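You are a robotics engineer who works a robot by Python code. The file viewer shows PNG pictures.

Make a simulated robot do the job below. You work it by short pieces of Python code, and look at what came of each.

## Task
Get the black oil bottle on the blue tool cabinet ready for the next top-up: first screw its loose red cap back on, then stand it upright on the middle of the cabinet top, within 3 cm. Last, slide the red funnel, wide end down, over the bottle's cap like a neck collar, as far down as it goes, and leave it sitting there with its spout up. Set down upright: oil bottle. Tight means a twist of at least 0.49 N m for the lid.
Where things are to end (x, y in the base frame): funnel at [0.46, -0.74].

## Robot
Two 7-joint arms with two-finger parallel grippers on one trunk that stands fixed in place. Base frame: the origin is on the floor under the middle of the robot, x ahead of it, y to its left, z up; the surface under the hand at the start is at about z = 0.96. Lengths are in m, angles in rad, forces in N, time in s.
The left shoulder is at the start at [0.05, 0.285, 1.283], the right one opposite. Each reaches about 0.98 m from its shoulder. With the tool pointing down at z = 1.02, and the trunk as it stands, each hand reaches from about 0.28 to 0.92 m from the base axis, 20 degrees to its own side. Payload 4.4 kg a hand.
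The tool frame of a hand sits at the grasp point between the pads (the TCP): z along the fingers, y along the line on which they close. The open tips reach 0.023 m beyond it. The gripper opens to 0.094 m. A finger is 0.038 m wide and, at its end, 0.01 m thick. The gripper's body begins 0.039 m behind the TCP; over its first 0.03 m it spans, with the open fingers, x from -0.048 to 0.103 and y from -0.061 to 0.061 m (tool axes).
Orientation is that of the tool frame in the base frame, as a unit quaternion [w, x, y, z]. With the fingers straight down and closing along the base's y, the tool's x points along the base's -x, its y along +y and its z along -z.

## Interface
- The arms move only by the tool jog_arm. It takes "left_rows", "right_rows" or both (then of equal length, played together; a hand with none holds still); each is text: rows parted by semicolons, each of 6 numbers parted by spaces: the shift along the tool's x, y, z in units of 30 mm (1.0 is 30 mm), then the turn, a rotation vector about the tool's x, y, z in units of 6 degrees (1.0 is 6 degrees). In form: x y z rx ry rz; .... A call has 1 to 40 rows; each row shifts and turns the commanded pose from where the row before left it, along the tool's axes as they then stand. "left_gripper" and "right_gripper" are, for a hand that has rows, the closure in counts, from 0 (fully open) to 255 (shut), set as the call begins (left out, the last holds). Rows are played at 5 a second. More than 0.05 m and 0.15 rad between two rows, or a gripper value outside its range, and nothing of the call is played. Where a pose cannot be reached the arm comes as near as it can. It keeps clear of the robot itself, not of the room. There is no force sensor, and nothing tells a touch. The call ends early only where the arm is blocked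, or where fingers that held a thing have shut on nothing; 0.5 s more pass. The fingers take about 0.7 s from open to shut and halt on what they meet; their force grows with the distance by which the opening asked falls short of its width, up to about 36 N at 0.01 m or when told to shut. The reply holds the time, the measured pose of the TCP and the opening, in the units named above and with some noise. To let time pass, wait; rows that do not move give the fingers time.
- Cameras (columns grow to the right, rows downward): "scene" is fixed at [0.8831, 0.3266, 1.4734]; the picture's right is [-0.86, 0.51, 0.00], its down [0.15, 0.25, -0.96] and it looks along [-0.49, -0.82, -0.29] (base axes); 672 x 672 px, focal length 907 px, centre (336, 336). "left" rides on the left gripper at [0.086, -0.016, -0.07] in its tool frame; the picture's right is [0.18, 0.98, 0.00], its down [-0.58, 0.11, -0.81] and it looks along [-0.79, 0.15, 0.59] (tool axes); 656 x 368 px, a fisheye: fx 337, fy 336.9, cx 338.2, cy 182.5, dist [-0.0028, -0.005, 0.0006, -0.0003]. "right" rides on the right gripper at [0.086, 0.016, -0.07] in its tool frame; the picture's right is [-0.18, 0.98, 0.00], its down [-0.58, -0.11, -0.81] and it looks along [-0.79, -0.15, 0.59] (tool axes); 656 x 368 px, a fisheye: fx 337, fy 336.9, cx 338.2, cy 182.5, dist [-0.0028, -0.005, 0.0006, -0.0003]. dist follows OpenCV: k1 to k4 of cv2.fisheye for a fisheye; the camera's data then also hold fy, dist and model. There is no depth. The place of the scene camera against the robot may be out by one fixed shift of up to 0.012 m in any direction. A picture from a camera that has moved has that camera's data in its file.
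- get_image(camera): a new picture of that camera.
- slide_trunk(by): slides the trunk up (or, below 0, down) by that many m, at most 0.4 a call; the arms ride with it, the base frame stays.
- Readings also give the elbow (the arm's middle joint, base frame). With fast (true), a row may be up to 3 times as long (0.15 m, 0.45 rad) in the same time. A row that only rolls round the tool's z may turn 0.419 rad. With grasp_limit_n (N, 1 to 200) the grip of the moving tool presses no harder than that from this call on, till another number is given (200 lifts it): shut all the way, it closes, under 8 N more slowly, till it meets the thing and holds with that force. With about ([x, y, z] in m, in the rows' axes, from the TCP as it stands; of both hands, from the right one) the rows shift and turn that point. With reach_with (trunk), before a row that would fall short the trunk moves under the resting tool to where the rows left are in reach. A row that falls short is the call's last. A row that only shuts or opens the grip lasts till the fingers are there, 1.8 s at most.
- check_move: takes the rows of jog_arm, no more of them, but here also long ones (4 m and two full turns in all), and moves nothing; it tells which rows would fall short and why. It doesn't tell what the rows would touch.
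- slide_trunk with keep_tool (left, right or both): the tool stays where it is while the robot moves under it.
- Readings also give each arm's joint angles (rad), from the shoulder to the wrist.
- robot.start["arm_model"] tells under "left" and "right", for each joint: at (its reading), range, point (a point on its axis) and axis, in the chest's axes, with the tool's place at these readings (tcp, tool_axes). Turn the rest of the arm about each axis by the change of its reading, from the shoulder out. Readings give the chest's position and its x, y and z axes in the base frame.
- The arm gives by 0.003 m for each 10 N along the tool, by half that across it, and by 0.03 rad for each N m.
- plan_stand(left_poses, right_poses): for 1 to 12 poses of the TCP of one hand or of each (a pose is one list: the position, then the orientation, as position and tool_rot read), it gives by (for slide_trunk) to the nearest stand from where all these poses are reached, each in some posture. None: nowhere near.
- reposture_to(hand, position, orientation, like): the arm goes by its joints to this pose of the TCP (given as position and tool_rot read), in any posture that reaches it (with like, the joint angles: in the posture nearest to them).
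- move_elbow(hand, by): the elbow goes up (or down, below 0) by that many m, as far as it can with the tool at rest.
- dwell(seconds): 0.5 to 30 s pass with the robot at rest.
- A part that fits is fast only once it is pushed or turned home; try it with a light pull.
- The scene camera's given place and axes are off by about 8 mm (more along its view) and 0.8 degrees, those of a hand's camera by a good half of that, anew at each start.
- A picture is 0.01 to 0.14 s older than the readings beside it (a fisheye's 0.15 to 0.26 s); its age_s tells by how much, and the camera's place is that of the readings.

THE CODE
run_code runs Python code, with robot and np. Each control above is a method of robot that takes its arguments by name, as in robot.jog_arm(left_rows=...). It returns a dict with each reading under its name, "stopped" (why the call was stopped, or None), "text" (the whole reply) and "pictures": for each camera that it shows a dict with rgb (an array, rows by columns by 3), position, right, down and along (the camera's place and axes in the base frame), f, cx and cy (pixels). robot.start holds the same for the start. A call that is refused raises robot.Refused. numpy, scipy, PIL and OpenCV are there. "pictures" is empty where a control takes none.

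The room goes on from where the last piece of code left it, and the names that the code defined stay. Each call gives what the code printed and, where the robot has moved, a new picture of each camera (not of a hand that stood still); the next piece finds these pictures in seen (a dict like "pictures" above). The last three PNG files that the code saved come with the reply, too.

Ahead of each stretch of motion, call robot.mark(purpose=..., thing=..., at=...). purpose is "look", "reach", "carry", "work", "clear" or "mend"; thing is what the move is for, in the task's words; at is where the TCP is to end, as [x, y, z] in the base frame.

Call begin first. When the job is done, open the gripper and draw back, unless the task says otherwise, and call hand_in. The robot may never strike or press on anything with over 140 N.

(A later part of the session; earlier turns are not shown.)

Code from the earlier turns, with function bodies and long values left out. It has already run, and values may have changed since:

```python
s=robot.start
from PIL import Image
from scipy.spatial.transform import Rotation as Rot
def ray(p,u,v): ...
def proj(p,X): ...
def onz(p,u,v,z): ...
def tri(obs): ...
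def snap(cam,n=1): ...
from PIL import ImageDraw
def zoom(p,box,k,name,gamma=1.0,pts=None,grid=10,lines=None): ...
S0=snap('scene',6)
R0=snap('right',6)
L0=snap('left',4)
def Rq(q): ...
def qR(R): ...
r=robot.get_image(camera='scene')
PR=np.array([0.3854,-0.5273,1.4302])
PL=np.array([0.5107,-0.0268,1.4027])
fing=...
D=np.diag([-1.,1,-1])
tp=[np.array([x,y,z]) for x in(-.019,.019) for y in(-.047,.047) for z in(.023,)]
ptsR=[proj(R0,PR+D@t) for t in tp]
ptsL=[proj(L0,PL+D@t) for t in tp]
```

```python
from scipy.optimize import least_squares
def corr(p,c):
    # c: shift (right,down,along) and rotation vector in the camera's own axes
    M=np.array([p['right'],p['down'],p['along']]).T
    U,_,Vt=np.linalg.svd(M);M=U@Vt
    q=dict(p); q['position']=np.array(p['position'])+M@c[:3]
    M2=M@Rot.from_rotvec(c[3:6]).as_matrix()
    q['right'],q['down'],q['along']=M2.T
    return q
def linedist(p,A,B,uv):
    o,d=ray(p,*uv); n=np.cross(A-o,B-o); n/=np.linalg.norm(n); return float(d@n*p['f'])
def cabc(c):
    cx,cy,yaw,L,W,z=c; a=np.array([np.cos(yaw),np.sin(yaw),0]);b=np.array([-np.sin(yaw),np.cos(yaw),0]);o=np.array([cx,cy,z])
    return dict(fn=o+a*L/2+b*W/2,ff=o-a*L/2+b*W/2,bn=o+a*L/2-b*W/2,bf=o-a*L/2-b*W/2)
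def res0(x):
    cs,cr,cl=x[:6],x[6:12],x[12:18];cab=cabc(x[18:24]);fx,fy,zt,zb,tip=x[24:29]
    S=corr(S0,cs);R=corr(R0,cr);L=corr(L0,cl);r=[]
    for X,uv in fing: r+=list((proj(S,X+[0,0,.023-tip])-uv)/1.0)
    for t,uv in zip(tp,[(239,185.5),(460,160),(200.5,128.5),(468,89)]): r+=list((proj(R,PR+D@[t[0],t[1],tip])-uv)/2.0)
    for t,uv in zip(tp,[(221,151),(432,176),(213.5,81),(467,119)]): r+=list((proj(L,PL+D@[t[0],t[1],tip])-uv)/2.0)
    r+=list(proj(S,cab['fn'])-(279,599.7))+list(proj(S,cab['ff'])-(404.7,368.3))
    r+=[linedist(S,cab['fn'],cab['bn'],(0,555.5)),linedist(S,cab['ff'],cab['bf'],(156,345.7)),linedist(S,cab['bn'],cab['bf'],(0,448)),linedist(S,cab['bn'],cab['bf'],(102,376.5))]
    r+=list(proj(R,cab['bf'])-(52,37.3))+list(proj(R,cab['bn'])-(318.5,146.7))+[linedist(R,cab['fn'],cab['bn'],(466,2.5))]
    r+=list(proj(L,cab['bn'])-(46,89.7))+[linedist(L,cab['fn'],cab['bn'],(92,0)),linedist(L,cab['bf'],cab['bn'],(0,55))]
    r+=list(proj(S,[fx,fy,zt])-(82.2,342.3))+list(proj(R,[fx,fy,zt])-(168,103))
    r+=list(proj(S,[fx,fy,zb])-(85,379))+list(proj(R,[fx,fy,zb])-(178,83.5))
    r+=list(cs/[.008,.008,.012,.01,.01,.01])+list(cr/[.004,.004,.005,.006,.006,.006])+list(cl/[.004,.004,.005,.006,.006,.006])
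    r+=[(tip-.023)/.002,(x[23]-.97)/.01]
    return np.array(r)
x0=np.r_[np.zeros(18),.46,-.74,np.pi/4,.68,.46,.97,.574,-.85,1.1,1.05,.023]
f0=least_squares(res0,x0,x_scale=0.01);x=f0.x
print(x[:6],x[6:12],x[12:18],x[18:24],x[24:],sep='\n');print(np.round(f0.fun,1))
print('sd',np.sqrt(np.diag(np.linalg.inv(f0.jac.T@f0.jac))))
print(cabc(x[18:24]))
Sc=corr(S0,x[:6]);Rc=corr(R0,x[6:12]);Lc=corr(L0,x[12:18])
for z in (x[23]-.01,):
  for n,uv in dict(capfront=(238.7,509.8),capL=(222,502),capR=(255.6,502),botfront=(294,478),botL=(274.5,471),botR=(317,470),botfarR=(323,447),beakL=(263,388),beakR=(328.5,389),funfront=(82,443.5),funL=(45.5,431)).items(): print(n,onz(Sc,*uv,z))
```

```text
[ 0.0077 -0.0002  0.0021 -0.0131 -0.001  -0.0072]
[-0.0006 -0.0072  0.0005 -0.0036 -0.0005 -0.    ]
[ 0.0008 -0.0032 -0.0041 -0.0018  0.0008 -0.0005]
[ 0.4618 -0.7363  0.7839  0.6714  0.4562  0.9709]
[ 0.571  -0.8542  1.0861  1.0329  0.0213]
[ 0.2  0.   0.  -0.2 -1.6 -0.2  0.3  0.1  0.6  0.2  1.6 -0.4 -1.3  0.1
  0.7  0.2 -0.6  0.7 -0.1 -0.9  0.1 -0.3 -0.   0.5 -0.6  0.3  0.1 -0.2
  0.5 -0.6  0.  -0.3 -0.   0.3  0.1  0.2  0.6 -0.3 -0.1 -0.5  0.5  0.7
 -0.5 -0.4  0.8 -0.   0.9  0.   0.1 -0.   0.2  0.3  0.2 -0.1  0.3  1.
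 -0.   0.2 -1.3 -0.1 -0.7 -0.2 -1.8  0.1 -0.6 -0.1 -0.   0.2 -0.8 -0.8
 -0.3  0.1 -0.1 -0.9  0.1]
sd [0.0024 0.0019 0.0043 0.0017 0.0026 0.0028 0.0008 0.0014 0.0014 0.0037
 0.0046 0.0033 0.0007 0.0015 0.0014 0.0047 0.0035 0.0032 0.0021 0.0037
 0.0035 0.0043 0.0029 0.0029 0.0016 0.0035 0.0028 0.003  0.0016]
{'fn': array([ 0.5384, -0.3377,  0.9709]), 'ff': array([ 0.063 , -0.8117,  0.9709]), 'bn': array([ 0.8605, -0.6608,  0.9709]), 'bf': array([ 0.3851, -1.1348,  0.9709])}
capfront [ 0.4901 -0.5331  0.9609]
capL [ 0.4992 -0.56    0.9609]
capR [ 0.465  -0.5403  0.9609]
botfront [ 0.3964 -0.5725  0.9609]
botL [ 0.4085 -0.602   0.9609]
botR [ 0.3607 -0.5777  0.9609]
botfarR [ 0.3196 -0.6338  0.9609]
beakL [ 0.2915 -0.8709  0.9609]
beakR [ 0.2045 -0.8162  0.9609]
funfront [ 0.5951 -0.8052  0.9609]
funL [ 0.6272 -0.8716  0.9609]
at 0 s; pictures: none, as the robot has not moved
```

```python
CAL=dict(scene=x[:6].copy(),right=x[6:12].copy(),left=x[12:18].copy())
def vert(obs):
    A=[];b=[]
    for p,u,v in obs:
        o,d=ray(p,u,v);n=np.array([-d[1],d[0]]);n/=np.linalg.norm(n);A.append(n);b.append(n@o[:2])
    return np.linalg.lstsq(np.array(A),np.array(b),rcond=None)[0]
print('front post slots',vert([(Sc,143.5,391),(Lc,220.5,42),(Rc,549,125)]))
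print('back post',onz(Rc,392,170,1.0),onz(Rc,392,170,1.1),onz(Rc,392,170,.9))
for z in (1.16,1.17,1.18,1.19): print('neck',z,onz(Sc,298.7,304.5,z),np.linalg.norm(onz(Sc,285,304.5,z)-onz(Sc,312.5,304.5,z)))
for z in (.98,.983,.986): print('cap top',onz(Sc,238,486,z))
for z in (1.09,1.1,1.11): print('beaker top',onz(Sc,296,301,z))
AM=s['arm_model']
def fk(h,q,cz=1.2828):
    m=AM[h];Rm=np.eye(3);t=np.zeros(3);pts=[]
    for i in range(7):
        p=np.array(m['point'][i]);a=np.array(m['axis'][i]);a/=np.linalg.norm(a)
        pts.append(Rm@p+t)
        Ri=Rot.from_rotvec(a*(q[i]-m['at'][i])).as_matrix()
        t=Rm@(p-Ri@p)+t;Rm=Rm@Ri
    o=np.array([0,0,cz])
    return Rm@np.array(m['tcp'])+t+o,Rm@np.array(m['tool_axes']).T,np.array(pts)+o
def ik(h,P,Rt,q0,cz=1.2828,w=1e-3):
    rg=np.array(AM[h]['range']);q0=np.clip(q0,rg[:,0]+1e-4,rg[:,1]-1e-4)
    def f(q):
        p,R,_=fk(h,q,cz);return np.r_[p-P,0.3*Rot.from_matrix(R@Rt.T).as_rotvec(),w*(q-q0)]
    o=least_squares(f,q0,bounds=(rg[:,0],rg[:,1]));return o.x,np.linalg.norm(o.fun[:6])
def down(deg): return Rot.from_euler('z',deg,degrees=True).as_matrix()@D
qr=np.array(s['right_joint angles']);ql=np.array(s['left_joint angles'])
for cz in (1.283,1.38,1.48):
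  q=qr
  for P,yw in [((.45,-.53,1.3),-30),((.482,-.55,1.1),-60),((.482,-.55,.987),-60),((.38,-.595,1.19),0)]:
    q,e=ik('right',np.array(P),down(yw),q,cz);pts=fk('right',q,cz)[2];print(cz,P,yw,np.round(q,2),round(e,4),'elbow',pts[3],'wrist',pts[5])
```

```text
front post slots [ 0.7155 -0.192 ]
back post [ 0.9392 -0.4993  1.    ] [ 0.8086 -0.5015  1.1   ] [ 1.0697 -0.4971  0.9   ]
neck 1.16 [ 0.3484 -0.6464  1.16  ] 0.034861031990760356
neck 1.17 [ 0.3652 -0.6152  1.17  ] 0.03374707192059651
neck 1.18 [ 0.382 -0.584  1.18 ] 0.03263311185043244
neck 1.19 [ 0.3989 -0.5529  1.19  ] 0.03151915178026849
cap top [ 0.481  -0.5534  0.98  ]
cap top [ 0.4834 -0.5481  0.983 ]
cap top [ 0.4858 -0.5427  0.986 ]
beaker top [ 0.2245 -0.8844  1.09  ]
beaker top [ 0.2415 -0.8527  1.1   ]
beaker top [ 0.2585 -0.821   1.11  ]
1.283 (0.45, -0.53, 1.3) -30 [-0.03  1.97  0.21  1.92 -1.14  1.59 -2.21] 0.0 elbow [ 0.0753 -0.6709  1.4479] wrist [ 0.4499 -0.5301  1.462 ]
1.283 (0.482, -0.55, 1.1) -60 [-0.44  1.94  0.15  1.91 -1.34  1.17 -1.69] 0.0 elbow [ 0.133  -0.6762  1.4127] wrist [ 0.4819 -0.5501  1.262 ]
1.283 (0.482, -0.55, 0.987) -60 [-0.78  1.99  0.21  1.85 -1.42  0.91 -1.65] 0.0 elbow [ 0.1862 -0.6675  1.3923] wrist [ 0.4819 -0.5501  1.149 ]
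1.283 (0.38, -0.595, 1.19) 0 [ 0.23  2.17 -0.5   2.06 -1.11  1.14 -2.98] 0.0 elbow [ 0.0148 -0.6363  1.5113] wrist [ 0.3799 -0.5951  1.352 ]
1.38 (0.45, -0.53, 1.3) -30 [-0.12  1.85  0.15  2.   -1.31  1.48 -2.16] 0.0 elbow [ 0.0834 -0.6883  1.494 ] wrist [ 0.4499 -0.5301  1.462 ]
1.38 (0.482, -0.55, 1.1) -60 [-0.74  1.96  0.22  1.87 -1.43  0.97 -1.66] 0.0 elbow [ 0.174  -0.6722  1.4871] wrist [ 0.4819 -0.5501  1.262 ]
1.38 (0.482, -0.55, 0.987) -60 [-1.11  2.07  0.3   1.75 -1.45  0.7  -1.62] 0.0 elbow [ 0.2428 -0.6513  1.4539] wrist [ 0.4819 -0.5501  1.149 ]
1.38 (0.38, -0.595, 1.19) 0 [-0.05  2.18 -0.52  2.07 -1.17  0.84 -2.95] 0.0 elbow [ 0.0784 -0.6341  1.6127] wrist [ 0.3799 -0.5951  1.352 ]
1.48 (0.45, -0.53, 1.3) -30 [-0.32  1.79  0.14  2.02 -1.46  1.31 -2.13] 0.0 elbow [ 0.0991 -0.6939  1.5645] wrist [ 0.4499 -0.5301  1.462 ]
1.48 (0.482, -0.55, 1.1) -60 [-1.08  2.04  0.31  1.77 -1.46  0.74 -1.62] 0.0 elbow [ 0.2323 -0.656   1.5568] wrist [ 0.4819 -0.5501  1.262 ]
1.48 (0.482, -0.55, 0.987) -60 [-1.15  2.33  0.    1.73 -1.17  0.29 -1.71] 0.0593 elbow [ 0.3235 -0.5883  1.5799] wrist [ 0.4572 -0.556   1.2038]
1.48 (0.38, -0.595, 1.19) 0 [-0.44  2.21 -0.43  2.02 -1.21  0.54 -2.9 ] 0.0 elbow [ 0.1701 -0.6279  1.6915] wrist [ 0.3799 -0.5951  1.352 ]
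at 0 s; pictures: none, as the robot has not moved
```

```python
def segd(P,A,B):
    t=np.clip(((P-A)@(B-A))/((B-A)@(B-A)),0,1);return np.linalg.norm(P-(A+t[...,None]*(B-A)),axis=-1)
ang=np.linspace(0,2*np.pi,24,endpoint=False)
circ=lambda c,r:np.array(c)+r*np.c_[np.cos(ang),np.sin(ang),0*ang]
a45=np.array([.707,.707,0]);b45=np.array([-.707,.707,0])
N0=np.array([.375,-.597,1.176])
BP=np.vstack([circ(N0,.017),circ(N0-[0,0,.025],.023)]+[[np.array([.363,-.612,z])+i*.05*a45+j*.028*b45 for i in(-1,0,1) for j in(-1,1)] for z in(1.0,1.06,1.12)])
rng=np.random.default_rng(0);rg=np.array(AM['right']['range'])
for cz in (1.2,1.283,1.36):
    sol=[]
    for k in range(60):
        q,e=ik('right',np.array([.482,-.55,.987]),down(-60),rng.uniform(rg[:,0],rg[:,1]),cz,w=3e-3)
        if e<1e-3:
            pts=fk('right',q,cz)[2];sol.append((pts[3][2],q,pts[3],min(segd(BP,pts[4],pts[5]).min(),segd(BP,pts[3],pts[4]).min())))
    sol.sort(key=lambda a:a[0])
    print(cz)
    for a in sol[::2]: print(np.round(a[1],2),a[2],round(a[3],3))
print(robot.check_move(right_rows="-3 -0.7 10 0 0 8")['text'])
```

```text
1.2
[ 0.26  1.01  0.02  1.9   1.11 -2.01  1.34] [ 0.1264 -0.6399  0.9878] 0.019
[ 1.   -0.26  1.09  1.9  -1.11 -2.01 -0.35] [ 0.401  -0.1924  0.9879] 0.084
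[ 1.   -0.26  1.09  1.9  -1.11 -2.01 -0.35] [ 0.4011 -0.1925  0.9879] 0.084
[ 0.26  1.01  0.02  1.9  -2.03  2.01 -1.8 ] [ 0.1264 -0.64    0.988 ] 0.019
[ 1.35 -0.37  1.46  1.9   1.75  1.66  2.67] [ 0.4402 -0.1531  1.1157] 0.084
[ 0.86  1.44 -0.93  1.9   1.47 -1.54  1.48] [ 0.1107 -0.6995  1.1637] 0.002
[ 1.15  1.46 -1.24  1.9   1.5  -1.5   1.48] [ 0.112  -0.7003  1.1792] 0.005
[ 1.41  1.47 -1.52  1.9   1.52 -1.47  1.48] [ 0.1132 -0.7006  1.1907] 0.008
[ 1.68  1.46 -1.82  1.9   1.54 -1.44  1.49] [ 0.1147 -0.7004  1.2023] 0.009
[ 1.62 -0.36  1.75  1.9   1.58  1.4   2.65] [ 0.45   -0.1567  1.2176] 0.084
[ 2.04  1.44 -2.21  1.9  -1.57  1.39 -1.65] [ 0.1173 -0.6995  1.2208] 0.003
[-0.99  1.71  0.81  1.9  -1.56  1.37 -1.65] [ 0.1186 -0.6989  1.2282] 0.002
[ 2.35  1.39 -2.57  1.9   1.62 -1.32  1.49] [ 0.1226 -0.6963  1.2481] 0.001
[ 1.71 -0.34  1.85  1.9   1.52  1.31  2.65] [ 0.4495 -0.164   1.2505] 0.084
[-0.55  1.89  0.22  1.9   1.73 -1.16  1.47] [ 0.1378 -0.6824  1.3057] 0.015
[ 2.05 -0.17  2.22  1.9   1.22  0.93  2.74] [ 0.4248 -0.2295  1.3824] 0.084
[-0.52  2.35 -0.16  1.9   2.2  -0.71  1.24] [ 0.2136 -0.5856  1.4443] 0.06
[-0.54  2.43 -0.21  1.9   2.32 -0.65  1.16] [ 0.2293 -0.563   1.4595] 0.066
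[2.29 0.07 2.49 1.9  0.79 0.63 3.  ] [ 0.3756 -0.3252  1.463 ] 0.084
[ 2.34  0.14  2.55  1.9  -2.51 -0.57 -0.02] [ 0.3594 -0.3542  1.4761] 0.084
[-0.59  2.56 -0.29  1.9  -0.56  0.55 -2.19] [ 0.2587 -0.519   1.4801] 0.077
1.283
[ 0.15  0.78  0.12  1.85  0.83 -2.01  1.17] [ 0.1148 -0.5815  0.992 ] 0.019
[ 0.76 -0.22  1.01  1.85 -0.83 -2.01 -0.18] [ 0.3437 -0.2085  0.992 ] 0.084
[ 0.15  0.78  0.12  1.85  0.83 -2.01  1.17] [ 0.1149 -0.5816  0.9921] 0.019
[ 0.76 -0.22  1.01  1.85 -0.83 -2.01 -0.18] [ 0.3438 -0.2084  0.9922] 0.084
[ 0.81 -0.25  1.06  1.85 -0.89 -1.96 -0.22] [ 0.3556 -0.1972  1.0079] 0.084
[ 0.14  0.97 -0.02  1.85 -2.12  1.84 -1.84] [ 0.1023 -0.6316  1.0507] 0.013
[ 0.25  1.24 -0.35  1.86 -1.9   1.58 -1.71] [ 0.1032 -0.6807  1.1513] 0.003
[ 0.3   1.28 -0.43  1.85  1.27 -1.54  1.44] [ 0.1054 -0.6852  1.1664] 0.001
[ 0.55  1.37 -0.76  1.85  1.35 -1.43  1.47] [ 0.113  -0.694   1.2087] 0.008
[ 1.42 -0.35  1.74  1.85 -1.37 -1.4  -0.48] [ 0.4459 -0.1577  1.2208] 0.084
[ 0.84  1.41 -1.09  1.85  1.4  -1.37  1.48] [ 0.1191 -0.6968  1.2335] 0.001
[ 1.43  1.42 -1.75  1.85 -1.68  1.27 -1.65] [ 0.1292 -0.6977  1.2683] 0.004
[ 1.57  1.42 -1.9   1.85 -1.67  1.25 -1.64] [ 0.132  -0.6973  1.2765] 0.006
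[ 1.66  1.41 -2.01  1.85 -1.66  1.24 -1.64] [ 0.1341 -0.697   1.2823] 0.008
[ 1.85  1.39 -2.22  1.85  1.51 -1.2   1.5 ] [ 0.1392 -0.6957  1.296 ] 0.011
[ 2.13  1.33 -2.57  1.85 -1.57  1.11 -1.64] [ 0.1521 -0.6904  1.3275] 0.021
[ 2.13  1.33 -2.57  1.85 -1.57  1.11 -1.64] [ 0.1521 -0.6904  1.3275] 0.021
[-0.83  1.92  0.3   1.85  1.67 -0.98  1.5 ] [ 0.1738 -0.677   1.3712] 0.034
[ 2.   -0.04  2.4   1.85 -1.9  -0.73 -0.43] [ 0.4386 -0.2821  1.4435] 0.084
[ 2.01 -0.02  2.42  1.85 -1.92 -0.7  -0.42] [ 0.436  -0.2897  1.4497] 0.084
[-0.74  2.23 -0.02  1.85  1.97 -0.66  1.39] [ 0.2373 -0.6178  1.4588] 0.062
[-0.76  2.37 -0.13  1.85 -0.95  0.53 -1.88] [ 0.2706 -0.5783  1.4881] 0.073
[ 2.13  0.14  2.57  1.85 -2.21 -0.52 -0.25] [ 0.4099 -0.3524  1.4897] 0.084
[-0.8   2.54 -0.24  1.86 -0.58  0.41 -2.16] [ 0.3086 -0.5273  1.5094] 0.084
[-0.8   2.57 -0.26  1.85  2.64 -0.39  0.91] [ 0.315  -0.5179  1.5117] 0.084
1.36
[ 0.13  0.48  0.27  1.77  0.46 -2.01  0.89] [ 0.1178 -0.484   0.9959] 0.028
[ 0.08  0.71  0.1   1.77 -2.41  1.87 -2.03] [ 0.095  -0.5614  1.0463] 0.003
[ 0.07  0.79  0.03  1.78 -2.33  1.81 -1.97] [ 0.0912 -0.5844  1.0677] 0.007
[ 0.88 -0.32  1.3   1.77 -0.93 -1.71 -0.27] [ 0.3648 -0.1695  1.1064] 0.084
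[ 0.11  1.04 -0.22  1.78 -2.1   1.6  -1.81] [ 0.093  -0.6458  1.1485] 0.005
[ 1.17 -0.35  1.64  1.77 -1.16 -1.45 -0.41] [ 0.4192 -0.1584  1.2036] 0.084
[ 0.25  1.21 -0.5   1.77  1.18 -1.43  1.41] [ 0.1065 -0.6745  1.2121] 0.008
[ 0.58  1.32 -0.94  1.77 -1.85  1.29 -1.67] [ 0.1249 -0.6881  1.267 ] 0.003
[ 0.68  1.34 -1.07  1.77  1.31 -1.26  1.48] [ 0.1294 -0.6897  1.278 ] 0.005
[ 0.87  1.36 -1.29  1.77 -1.8   1.21 -1.65] [ 0.1365 -0.6912  1.2945] 0.01
[ 0.99  1.36 -1.42  1.78 -1.78  1.18 -1.65] [ 0.1408 -0.6917  1.3038] 0.013
[ 1.49 -0.28  2.    1.77 -1.38 -1.15 -0.51] [ 0.4567 -0.1874  1.3169] 0.084
[ 1.46  1.35 -1.97  1.77  1.43 -1.08  1.51] [ 0.1592 -0.6905  1.34  ] 0.024
[ 1.53  1.34 -2.05  1.77 -1.7   1.06 -1.63] [ 0.1624 -0.6899  1.3459] 0.025
[ 1.62 -0.2   2.16  1.77  1.65  0.99  2.61] [ 0.4647 -0.2161  1.3696] 0.084
[ 1.87  1.27 -2.48  1.77 -1.61  0.94 -1.61] [ 0.1865 -0.6819  1.3852] 0.037
[ 1.93  1.24 -2.57  1.77  1.56 -0.91  1.53] [ 0.194  -0.6784  1.3958] 0.041
[ 1.93  1.24 -2.57  1.77 -1.58  0.91 -1.61] [ 0.1939 -0.6784  1.3958] 0.041
[-1.15  1.94  0.48  1.77 -1.55  0.86 -1.61] [ 0.2032 -0.6735  1.4089] 0.045
[-1.04  2.06  0.26  1.77  1.71 -0.73  1.51] [ 0.2342 -0.653   1.4463] 0.057
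[ 1.93  0.11  2.57  1.77 -1.93 -0.53 -0.44] [ 0.4457 -0.3429  1.4897] 0.084
[1.93 0.11 2.57 1.77 1.22 0.53 2.7 ] [ 0.4457 -0.3428  1.4898] 0.084
[1.93 0.11 2.57 1.77 1.21 0.53 2.7 ] [ 0.4457 -0.3428  1.4898] 0.084
[-0.98  2.29  0.02  1.77  1.99 -0.49  1.4 ] [ 0.2917 -0.6002  1.4978] 0.075
every row is in reach
at 0 s; pictures: scene
```

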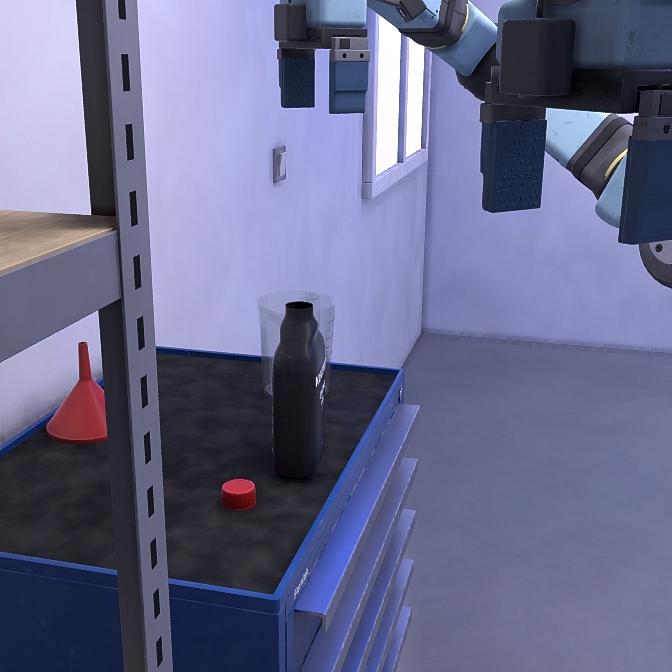

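```python
from scipy.spatial.transform import Slerp
from scipy.interpolate import CubicSpline
CMD={'right':[PR.copy(),D.copy()],'left':[PL.copy(),D.copy()]}
LAST={}
def path(h,wps,v=0.035,w=0.12,n=None,blend=0.04,start=None):
    """poses along the waypoints, corners rounded, eased in and out"""
    st=start or CMD[h]
    Ps=[np.array(st[0],float)]+[np.array(p,float) for p,_ in wps];Rs=[st[1]]
    for _,R in wps: Rs.append(Rs[-1] if R is None else R)
    c=[0]
    for i in range(1,len(Ps)):
        c.append(c[-1]+max(np.linalg.norm(Ps[i]-Ps[i-1])/v,Rot.from_matrix(Rs[i-1].T@Rs[i]).magnitude()/w,1e-6))
    c=np.array(c);T=c[-1];Ps=np.array(Ps);sl=Slerp(c,Rot.from_matrix(Rs))
    lin=lambda u:np.array([np.interp(u,c,Ps[:,k]) for k in range(3)])
    def pos(u):
        for i in range(1,len(c)-1):
            b=min(blend/v,(c[i]-c[i-1])/2,(c[i+1]-c[i])/2)
            if abs(u-c[i])<b:
                t=(u-c[i]+b)/(2*b);return (1-t)**2*lin(c[i]-b)+2*t*(1-t)*Ps[i]+t*t*lin(c[i]+b)
        return lin(u)
    if n is None: n=int(np.ceil(T+2))
    k=np.arange(n);sp=np.minimum(1,np.minimum(k+1,n-k)/3.);u=np.minimum(np.cumsum(sp)/sp.sum()*T,T)
    return [(pos(a),sl(a).as_matrix()) for a in u]
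def rows(h,poses):
    P,R=CMD[h];out=[]
    for p,r in poses:
        d=np.round(R.T@(p-P)/.03,4);a=np.round(np.degrees(Rot.from_matrix(R.T@r).as_rotvec())/6,4)
        out.append(' '.join('%.4f'%k for k in np.r_[d,a]))
        P=P+R@d*.03;R=R@Rot.from_rotvec(np.radians(a*6)).as_matrix()
    return '; '.join(out),[P,R]
def report(r,hs=('right','left')):
    LAST.update(r)
    print('t',r['time_s'],'stopped',r['stopped'],'chest z',r['chest position'][2])
    for h in hs:
        P=np.array(r[h+'_position']);R=Rq(r[h+'_tool_rot'])
        print(h,P,'dP',P-CMD[h][0],'dR',Rot.from_matrix(R@CMD[h][1].T).as_rotvec(),'w',r[h+'_gripper_width'],'\n  q',r[h+'_joint angles'],'elbow',r[h+'_elbow'])
def go(right=None,left=None,rg=None,lg=None,check=False,**kw):
    a={};new={}
    for h,ps,g in(('right',right,rg),('left',left,lg)):
        if ps is not None:
            a[h+'_rows'],new[h]=rows(h,ps)
            if g is not None and not check: a[h+'_gripper']=int(g)
    if check:
        t=robot.check_move(**a)['text'];print(len(right or left),'rows:',t);return t
    r=robot.jog_arm(**a,**kw);CMD.update(new);report(r)
    if r['stopped']: print(r['text'])
    return r
cnt=lambda wd:int(round(255*(1-wd/.094)))
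tgt=np.array([.325,-.545,1.30])
ps=path('right',[(tgt,down(-45))])
go(right=ps,check=True)
robot.mark(purpose='reach',thing='oil bottle',at=[.375,-.597,1.185])
r=go(right=ps);print(r['text'])
R1=snap('right',5);S1=snap('scene',3)
zoom(R1,(150,0,500,230),4,'a.png',0.55,grid=20)
```

```text
9 rows: every row is in reach
t 2.2 stopped None chest z 1.2826
right [ 0.3238 -0.5457  1.3007] dP [-0.0012 -0.0007  0.0007] dR [ 0.0022 -0.0052  0.004 ] w 0.0939 
  q [0.648, 2.121, -0.445, 2.169, -1.063, 1.538, -2.059] elbow [-0.0648, -0.6465, 1.4619]
left [ 0.5108 -0.0266  1.4034] dP [0.0001 0.0002 0.0007] dR [0. 0. 0.] w 0.094 
  q [1.84, 0.159, -1.208, 1.515, -1.306, 1.977, -1.682] elbow [0.4506, 0.3341, 1.4004]
time_s: 2.2
left_position: [0.5108, -0.0266, 1.4034]
left_tool_rot: [0.0, 0.0, 1.0, 0.0]
left_gripper_width: 0.094
left_joint angles: [1.84, 0.159, -1.208, 1.515, -1.306, 1.977, -1.682]
left_elbow: [0.4506, 0.3341, 1.4004]
right_position: [0.3238, -0.5457, 1.3007]
right_tool_rot: [0.002, 0.381, 0.925, 0.002]
right_gripper_width: 0.0939
right_joint angles: [0.648, 2.121, -0.445, 2.169, -1.063, 1.538, -2.059]
right_elbow: [-0.0648, -0.6465, 1.4619]
right joints allow a turn about the tool's z of: [5.236, -1.047]
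trunk travel left (down, up): [-0.363, 0.201]
chest position: [-0.0001, 0.0001, 1.2826]
chest axes: [[1.0, 0.0, 0.0001], [0.0, 1.0, 0.0002], [-0.0001, -0.0002, 1.0]]
at 2 s; pictures: scene, right, a.png
```

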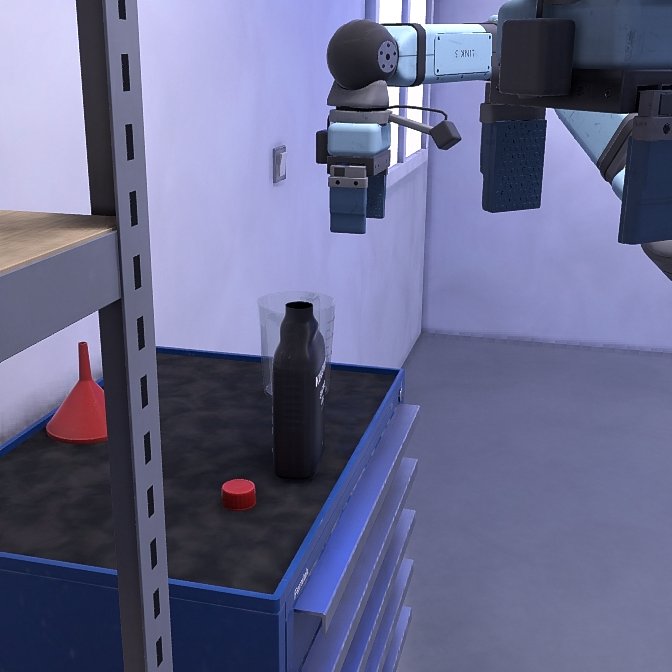

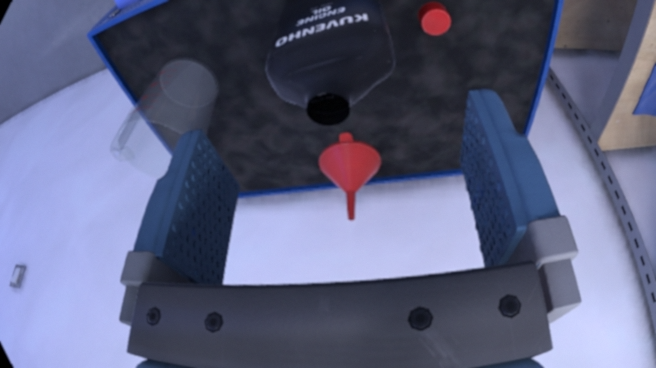

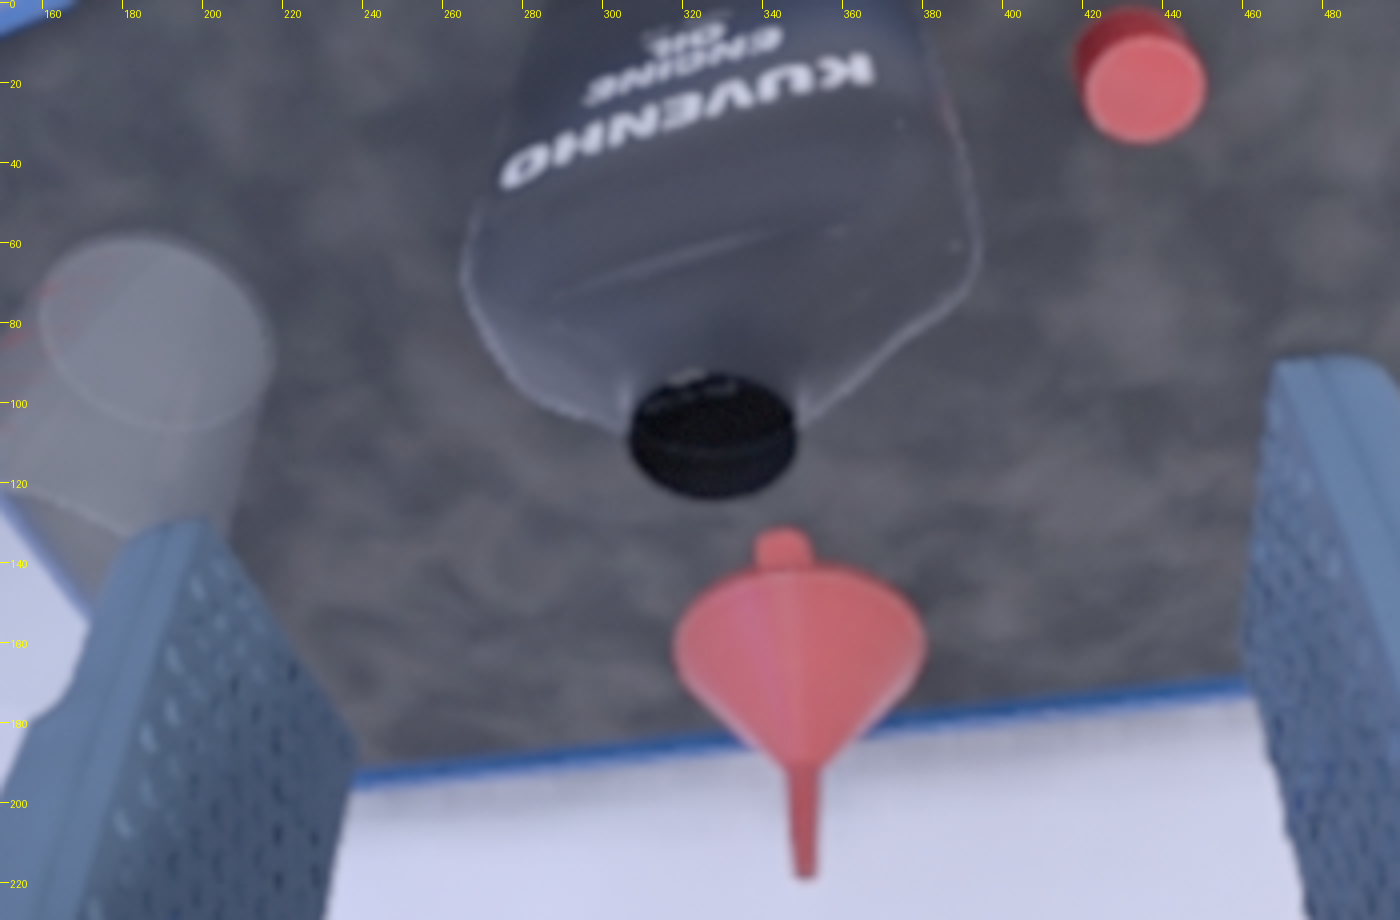

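```python
zoom(S1,(305,120,405,250),8,'a.png',0.7)
zoom(R1,(70,0,170,120),8,'b.png',0.7)
zoom(R1,(470,0,656,260),4,'c.png',0.7,grid=20)
R1c=corr(R1,CAL['right'])
print('neck',tri([(Sc,298.7,304.5),(R1c,327.5,108.5)]))
print('cap',tri([(Sc,238,486),(R1c,435.5,21.5)]))
print('tip',tri([(Sc,82.2,342.3),(Rc,168,103),(R1c,350.7,218.3)]))
print('K',tri([(Sc,316.3,386),(R1c,366,12.7)]),tri([(Sc,316,376.5),(R1c,368.5,20)]))
```

```text
neck (array([ 0.3647, -0.6148,  1.1694]), [0.0009, 0.0009])
cap (array([ 0.4809, -0.552 ,  0.9801]), [0.0009, 0.0009])
tip (array([ 0.5699, -0.8563,  1.0844]), [0.0012, 0.002, 0.0025])
K (array([ 0.3695, -0.563 ,  1.081 ]), [0.0005, 0.0005]) (array([ 0.3707, -0.5627,  1.0938]), [0.0002, 0.0002])
at 2 s; pictures: a.png, b.png, c.png
```

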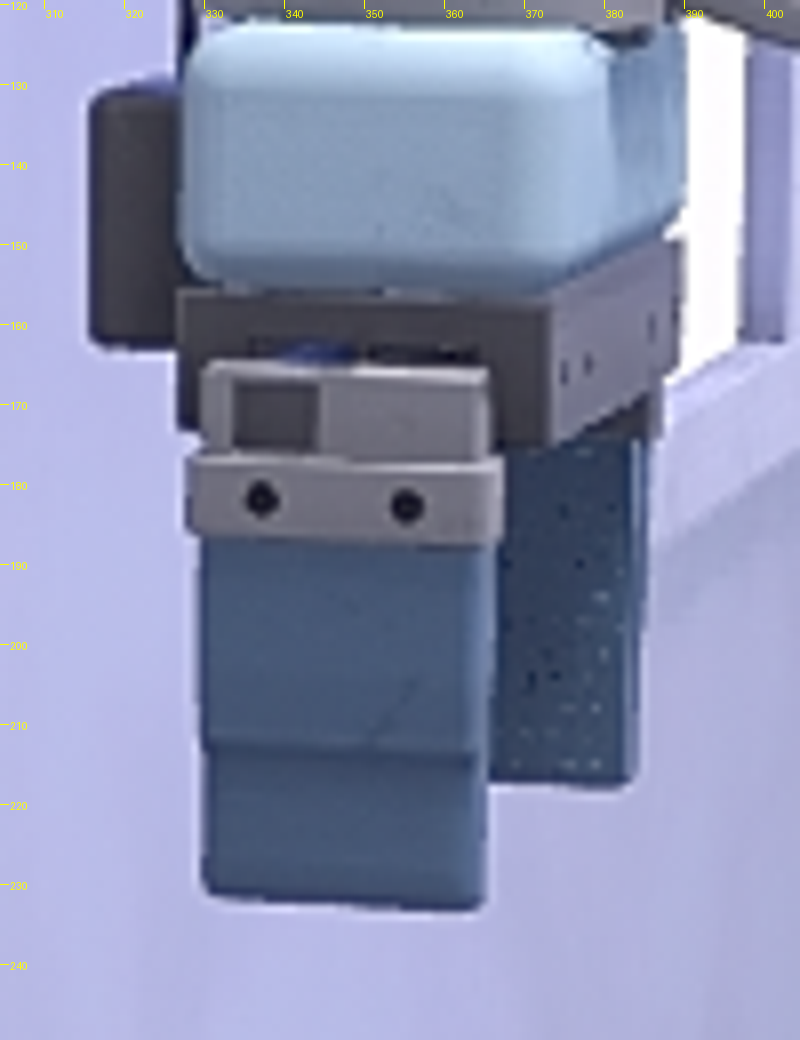

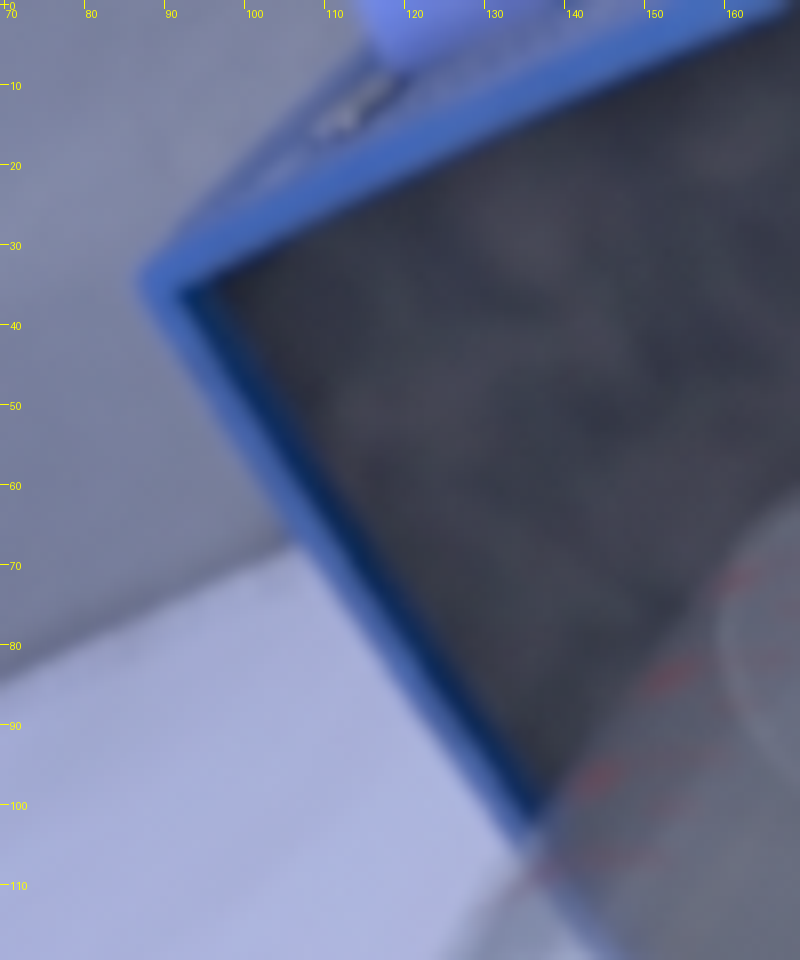

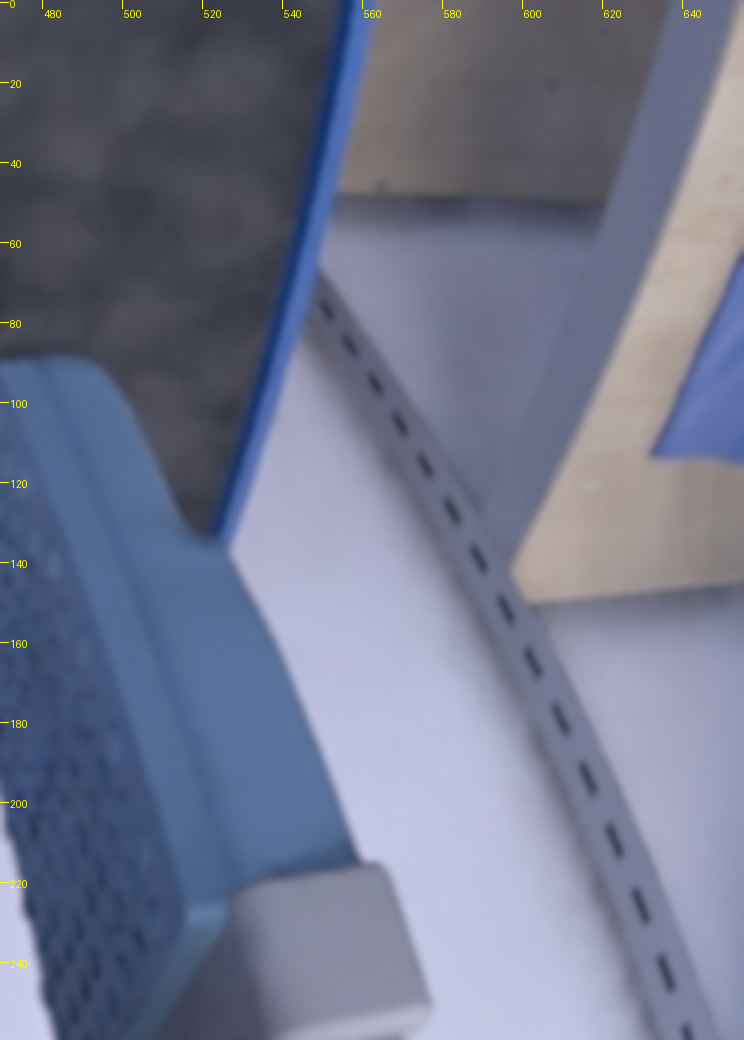

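```python
def pose(r,h): return np.array(r[h+'_position']),Rq(r[h+'_tool_rot'])
P1,Q1=pose(LAST,'right')
# tool-fixed points seen by the scene camera: (P,R,[x,y,dz from tip],uv)
TOOLOBS=[(P1,Q1,[-.019,.057,0],(329.6,231.3)),(P1,Q1,[.019,.057,0],(364,233.5)),(P1,Q1,[.019,-.047,0],(382.7,218))]
FREE={'neck':[('scene',S0,(298.7,304.5)),('right',R1,(327.5,108.7))],
 'cap':[('scene',S0,(238,486)),('right',R1,(435.5,21.5))],
 'K1':[('scene',S0,(315.8,386)),('right',R1,(366,12.7))],
 'K2':[('scene',S0,(315.8,376.5)),('right',R1,(368.5,20))],
 'rag':[('right',R0,(438,157)),('right',R1,(632,113.5)),('left',L0,(153,124))],
 'switch':[('scene',S0,(280.5,163.5)),('right',R1,(18,275.5))]}
def bundle(x0,show=True):
    names=list(FREE)
    X0=np.concatenate([tri([(corr(p,CAL[c]),*uv) for c,p,uv in FREE[n]])[0] for n in names])
    def res(x):
        C=dict(scene=x[:6],right=x[6:12],left=x[12:18]);cab=cabc(x[18:24]);fx,fy,zt,zb,tip=x[24:29]
        S=corr(S0,C['scene']);R=corr(R1,C['right']);r=[]
        for P,Q,t,uv in TOOLOBS: r+=list(proj(S,P+Q@(np.array(t)+[0,0,tip]))-uv)
        r+=list(proj(R,cab['ff'])-(86,34))+[linedist(R,cab['fn'],cab['bn'],(562.5,5)),linedist(R,cab['fn'],cab['bn'],(527.5,136)),linedist(R,cab['bf'],cab['bn'],(240,197)),linedist(R,cab['bf'],cab['bn'],(458,173.5))]
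        r+=list(proj(R,[fx,fy,zt])-(350.7,218))+list(proj(R,[fx,fy,zb])-(350.4,190.5))
        for i,n in enumerate(names):
            for c,p,uv in FREE[n]: r+=list(proj(corr(p,C[c]),x[29+3*i:32+3*i])-uv)
        return np.r_[r,res0(x[:29])]
    f=least_squares(res,np.r_[x0[:29],X0],x_scale=.01,loss='soft_l1');x=f.x
    sd=np.sqrt(np.diag(np.linalg.inv(f.jac.T@f.jac)))
    if show:
        print(x[:6],x[6:12],x[12:18],x[18:24],x[24:29],sep='\n');print(np.round(f.fun,1))
        for i,n in enumerate(names): print(n,x[29+3*i:32+3*i],sd[29+3*i:32+3*i])
    CAL.update(scene=x[:6].copy(),right=x[6:12].copy(),left=x[12:18].copy())
    return x,{n:x[29+3*i:32+3*i] for i,n in enumerate(names)}
x,PT=bundle(x)
Sc=corr(S0,CAL['scene']);R1c=corr(R1,CAL['right']);N0=PT['neck']
zk=PT['K2'][2]
A=onz(R1c,368.5,20,zk);B=onz(R1c,277,47,zk);print('label',A,B,np.degrees(np.arctan2(*(A-B)[1::-1])),'face dist',np.cross((A-B)/np.linalg.norm(A-B),N0-B)[2])
print('neck dia',np.linalg.norm(onz(R1c,306,110,N0[2])-onz(R1c,349,107,N0[2])))
ya=np.arctan2(*(A-B)[1::-1]);al=np.array([np.cos(ya),np.sin(ya),0]);bl=np.array([-np.sin(ya),np.cos(ya),0])
def onplane(p,uv,P,n):
    o,d=ray(p,*uv);return o+d*((P-o)@n)/(d@n)
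for uv in[(305,107),(290,102),(278,95),(268,80),(264,66),(270,48),(282,10),(351,104),(370,88),(390,73),(395,62),(391,38),(380,5)]:
    X=onplane(R1c,uv,N0,bl)-N0;print(uv,round(X@al,4),round(X[2],4))
for uv in[(285,305),(284.5,315),(280,325),(279.5,342),(273,358),(312.5,305),(312.7,314),(317.3,323)]:
    X=onplane(Sc,uv,N0,np.array([.48,.877,0]))-N0;print(uv,round(X@[-.877,.48,0],4),round(X[2],4))
print('bottom',onplane(Sc,(294,478),N0+al*.047,al))
print('cap',onplane(Sc,(238.7,509.8),PT['cap']+np.array([.42,.91,0])*.02,np.array([.42,.91,0])),np.linalg.norm(onz(R1c,420.3,21,PT['cap'][2])-onz(R1c,451,21.5,PT['cap'][2])))
```

```text
[ 0.0074  0.0009  0.0022 -0.0125 -0.0002 -0.0091]
[-0.0004 -0.0077 -0.0006 -0.0052 -0.0011  0.0006]
[ 0.0008 -0.0035 -0.0038 -0.0009  0.0004  0.0001]
[ 0.46   -0.7375  0.7848  0.674   0.4562  0.9695]
[ 0.5697 -0.856   1.0843  1.0305  0.0219]
[ 0.3 -0.7 -0.3 -0.9 -0.3 -1.3  0.1 -0.5  0.1  0.6 -0.9 -0.3  1.3  0.5
  0.7  1.5  0.5  0.4  0.1  0.4  0.2  0.1  0.   0.2  0.4  0.2  0.1  0.3
 -0.3 -0.2 -0.1 -0.3 -0.7  0.1  0.6 -0.4 -0.1  0.   0.   0.7 -0.4  1.3
  0.1  0.1 -0.  -0.1 -1.6 -0.2  0.2  0.2  0.5  0.3  1.5 -0.2 -1.4  0.3
  1.  -0.1 -1.4  0.4  0.4 -0.9 -1.  -0.1  0.   0.5 -0.6  0.2  0.1 -0.2
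  0.4 -0.7  0.  -0.1 -0.3  0.4  0.1 -0.   0.8 -0.1 -0.6 -1.1  0.6 -0.3
 -1.6 -0.2  0.6 -0.1  1.1  0.   0.2 -0.6 -0.8  0.2  0.4 -0.6 -0.7  0.9
  0.1  0.2 -1.2 -0.  -0.9 -0.1 -1.9 -0.1 -0.9 -0.2  0.1  0.2 -0.9 -0.8
 -0.2  0.1  0.  -0.6 -0.1]
neck [ 0.3643 -0.6143  1.169 ] [0.001  0.0016 0.0026]
cap [ 0.4806 -0.5513  0.98  ] [0.0014 0.0019 0.003 ]
K1 [ 0.3695 -0.5625  1.0806] [0.0011 0.0015 0.0028]
K2 [ 0.3707 -0.5622  1.0936] [0.001  0.0014 0.0027]
rag [ 0.9688 -0.3788  0.9532] [0.0064 0.0032 0.0057]
switch [-0.1655 -1.6849  1.1932] [0.0232 0.0471 0.0077]
label [ 0.3709 -0.5624  1.0936] [ 0.3183 -0.6312  1.0936] 52.62459906886538 face dist -0.026274334441397852
neck dia 0.03315176509929123
(305, 107) -0.0193 -0.0097
(290, 102) -0.0338 -0.0217
(278, 95) -0.047 -0.0367
(268, 80) -0.0618 -0.0662
(264, 66) -0.0713 -0.0954
(270, 48) -0.0701 -0.1311
(282, 10) -0.0694 -0.2334
(351, 104) 0.0187 0.0008
(370, 88) 0.0346 -0.0129
(390, 73) 0.0522 -0.0262
(395, 62) 0.0582 -0.0399
(391, 38) 0.06 -0.08
(380, 5) 0.0579 -0.1579
(285, 305) -0.0174 -0.0001
(284.5, 315) -0.0181 -0.0128
(280, 325) -0.0238 -0.0257
(279.5, 342) -0.0246 -0.0478
(273, 358) -0.0329 -0.0688
(312.5, 305) 0.0163 -0.0001
(312.7, 314) 0.0166 -0.0116
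(317.3, 323) 0.0223 -0.0232
bottom [ 0.3929 -0.5769  0.9576]
cap [ 0.489  -0.5331  0.9599] 0.040301181477722214
at 2 s; pictures: none, as the robot has not moved
```

```python
def side(psi,pitch=0):
    ps,pt=np.radians([psi,pitch]);z=np.array([np.cos(ps)*np.cos(pt),np.sin(ps)*np.cos(pt),-np.sin(pt)])
    y=np.cross(z,[0,0,1]);y/=np.linalg.norm(y);return np.array([np.cross(y,z),y,z]).T
C0=np.array([.46,-.7375,0]);a45=np.array([1,1,0])/2**.5;b45=np.array([-1,1,0])/2**.5
for a_,b_ in((.275,.15),):
  Bc=C0+a_*a45+b_*b45
  for psi in(-50,-60,-70,-80):
    for pitch in(0,15):
      Rt=side(psi,pitch);u=side(psi)[:,2];P=Bc-.03*u+[0,0,1.06]
      cs=np.array([Bc+i*.043*u+j*.012*Rt[:,1] for i in(-1,1) for j in(-1,1)])-C0
      print('psi',psi,'pitch',pitch,P,'margin to rim',round(.329-(cs@a45).max()-.015,3),round(.22-(cs@b45).max()-.015,3))
      for cz in(1.283,1.18):
        q,e=ik('left',P,Rt,np.array([1.2,-.3,-1.4,1.0,-1.3,.3,-.1]),cz);print('  ',cz,np.round(q,2),round(e,4),fk('left',q,cz)[2][3])
      print('   ',robot.plan_stand(left_poses=[list(P)+qR(Rt)])['text'])
```

```text
psi -50 pitch 0 [ 0.5291 -0.414   1.06  ] margin to rim 0.023 0.011
   1.283 [ 1.18 -0.4  -1.74  1.09 -0.53 -0.7  -1.3 ] 0.0 [0.3984 0.1028 1.1339]
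   1.18 [ 1.47 -0.4  -1.78  1.21 -0.23 -0.77 -1.29] 0.0 [0.4266 0.1032 1.1367]
    by: -0.2
psi -50 pitch 15 [ 0.5291 -0.414   1.06  ] margin to rim 0.023 0.011
   1.283 [ 1.22 -0.4  -1.68  1.12 -0.02 -0.69 -1.72] 0.0001 [0.4053 0.1027 1.1515]
   1.18 [ 1.51 -0.4  -1.72  1.21  0.24 -0.74 -1.66] 0.0 [0.4281 0.1027 1.1559]
    by: -0.1
psi -60 pitch 0 [ 0.5334 -0.411   1.06  ] margin to rim 0.016 0.01
   1.283 [ 1.3  -0.38 -1.87  1.09 -0.63 -0.55 -1.01] 0.0 [0.4173 0.1115 1.1743]
   1.18 [ 1.62 -0.39 -1.94  1.21 -0.35 -0.61 -0.94] 0.0 [0.4306 0.1068 1.192 ]
    by: -0.2
psi -60 pitch 15 [ 0.5334 -0.411   1.06  ] margin to rim 0.016 0.01
   1.283 [ 0.85 -0.4  -1.19  1.12 -2.86  0.52  0.4 ] 0.0134 [0.3408 0.1039 1.0392]
   1.18 [ 1.05 -0.4  -1.22  1.22 -2.85  0.67  0.6 ] 0.0 [0.3823 0.104  0.9966]
    by: -0.1
psi -70 pitch 0 [ 0.5381 -0.4088  1.06  ] margin to rim 0.01 0.011
   1.283 [ 1.25 -0.34 -1.79  1.06 -0.99 -0.33 -0.77] 0.0 [0.4187 0.1265 1.1576]
   1.18 [ 1.59 -0.35 -1.91  1.18 -0.66 -0.42 -0.72] 0.0 [0.438  0.123  1.1798]
    by: -0.2
psi -70 pitch 15 [ 0.5381 -0.4088  1.06  ] margin to rim 0.01 0.011
   1.283 [ 0.9  -0.38 -1.21  1.09 -2.53  0.43  0.11] 0.0 [0.3546 0.1134 1.0494]
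   1.18 [ 1.09 -0.36 -1.22  1.18 -2.5   0.55  0.3 ] 0.0 [0.3959 0.1176 1.0093]
    by: -0.1
psi -80 pitch 0 [ 0.5432 -0.4074  1.06  ] margin to rim 0.005 0.013
   1.283 [ 1.29 -0.34 -1.82  0.98 -1.77 -0.27  0.06] 0.0 [0.4226 0.1257 1.1707]
   1.18 [ 1.32 -0.3  -1.58  1.11 -1.42 -0.05 -0.39] 0.0 [0.4339 0.1436 1.083 ]
    by: -0.2
psi -80 pitch 15 [ 0.5432 -0.4074  1.06  ] margin to rim 0.005 0.013
   1.283 [ 1.21 -0.32 -1.59  1.02 -1.74  0.17 -0.18] 0.0 [0.4167 0.1322 1.1452]
   1.18 [ 1.32 -0.31 -1.47  1.12 -1.9   0.32  0.04] 0.0 [0.4325 0.138  1.0858]
    by: -0.1
at 2 s; pictures: scene
```

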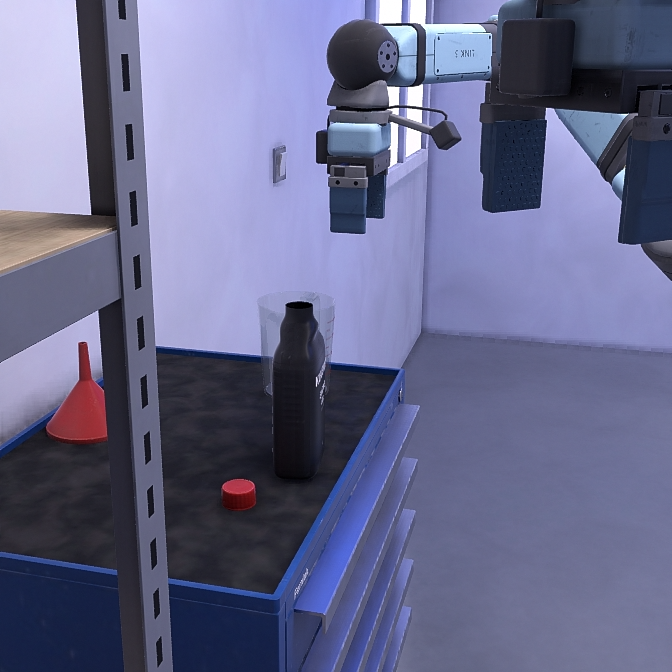

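```python
for off in(.024,.0265):
  for uv in[(290,73),(320,64),(345,58)]:
    X=onplane(R1c,uv,N0+bl*off,bl)-N0;print(off,uv,round(X@al,4),round(X[2],4))
Bc=C0+.275*a45+.148*b45;PSI=-65;u=side(PSI)[:,2];print(Bc)
for pitch in(0,10):
    PLg=Bc-.03*u+[0,0,1.06]
    ps=path('left',[(PLg-.09*u+[0,0,.01],side(PSI,pitch)),(PLg,None)])
    go(left=ps,check=True)
ps=path('right',[(N0+[0,0,.06],down(-127.4)),(N0-[0,0,.032],None),(N0+[0,0,.01],None),(Bc+[0,0,1.18],down(-65)),(Bc+[0,0,1.137],None)])
go(right=ps,check=True)
```

```text
0.024 (290, 73) -0.0239 -0.0276
0.024 (320, 64) 0.0016 -0.0278
0.024 (345, 58) 0.022 -0.0266
0.0265 (290, 73) -0.0224 -0.0236
0.0265 (320, 64) 0.0027 -0.0238
0.0265 (345, 58) 0.0227 -0.0226
[ 0.5498 -0.4384  0.    ]
25 rows: every row is in reach
24 rows: every row is in reach
29 rows: every row is in reach
at 2 s; pictures: scene
```

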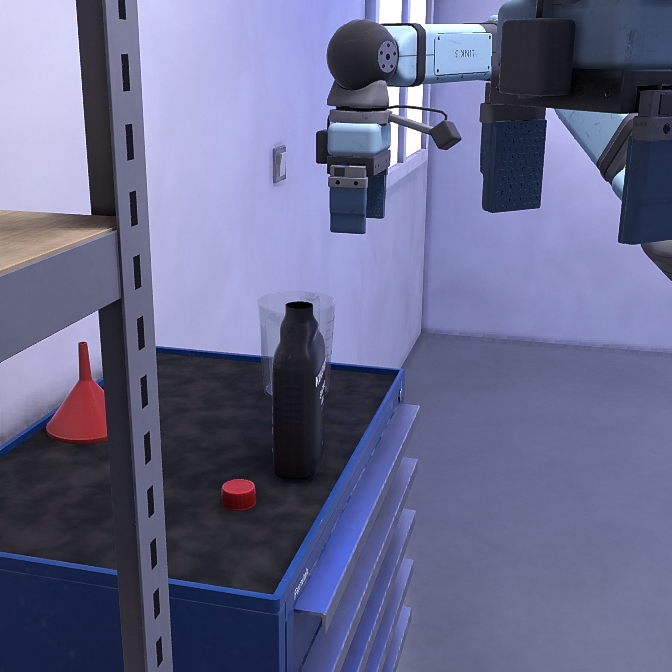

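```python
YB=-127.4
robot.mark(purpose='reach',thing='oil bottle',at=list(map(float,N0-[0,0,.028])))
r=go(right=path('right',[(N0+[0,0,.04],down(YB))],w=.13),rg=cnt(.08))
R2=snap('right',5);S2=snap('scene',3);P2,Q2=pose(r,'right')
zoom(R2,(180,0,500,230),4,'a.png',0.55,grid=20,pts=proj(corr(R2,CAL['right']),circ(N0,.0165)))
zoom(S2,(240,220,360,380),7,'b.png',0.6,pts=proj(corr(S2,CAL['scene']),[P2+Q2@[a,b*r['right_gripper_width']/2,.022] for a in(-.019,.019) for b in(-1,1)]))
```

```text
t 5.5 stopped None chest z 1.2825
right [ 0.3636 -0.6146  1.2091] dP [-0.0007 -0.0003  0.0001] dR [-0.0009 -0.0027 -0.0024] w 0.0803 
  q [0.328, 2.196, -0.565, 2.04, -1.089, 1.185, -0.822] elbow [-0.0106, -0.6331, 1.5138]
left [ 0.5109 -0.0265  1.4034] dP [0.0002 0.0003 0.0007] dR [0. 0. 0.] w 0.094 
  q [1.84, 0.159, -1.208, 1.515, -1.306, 1.977, -1.682] elbow [0.4506, 0.3341, 1.4004]
at 5 s; pictures: scene, right, a.png, b.png
```

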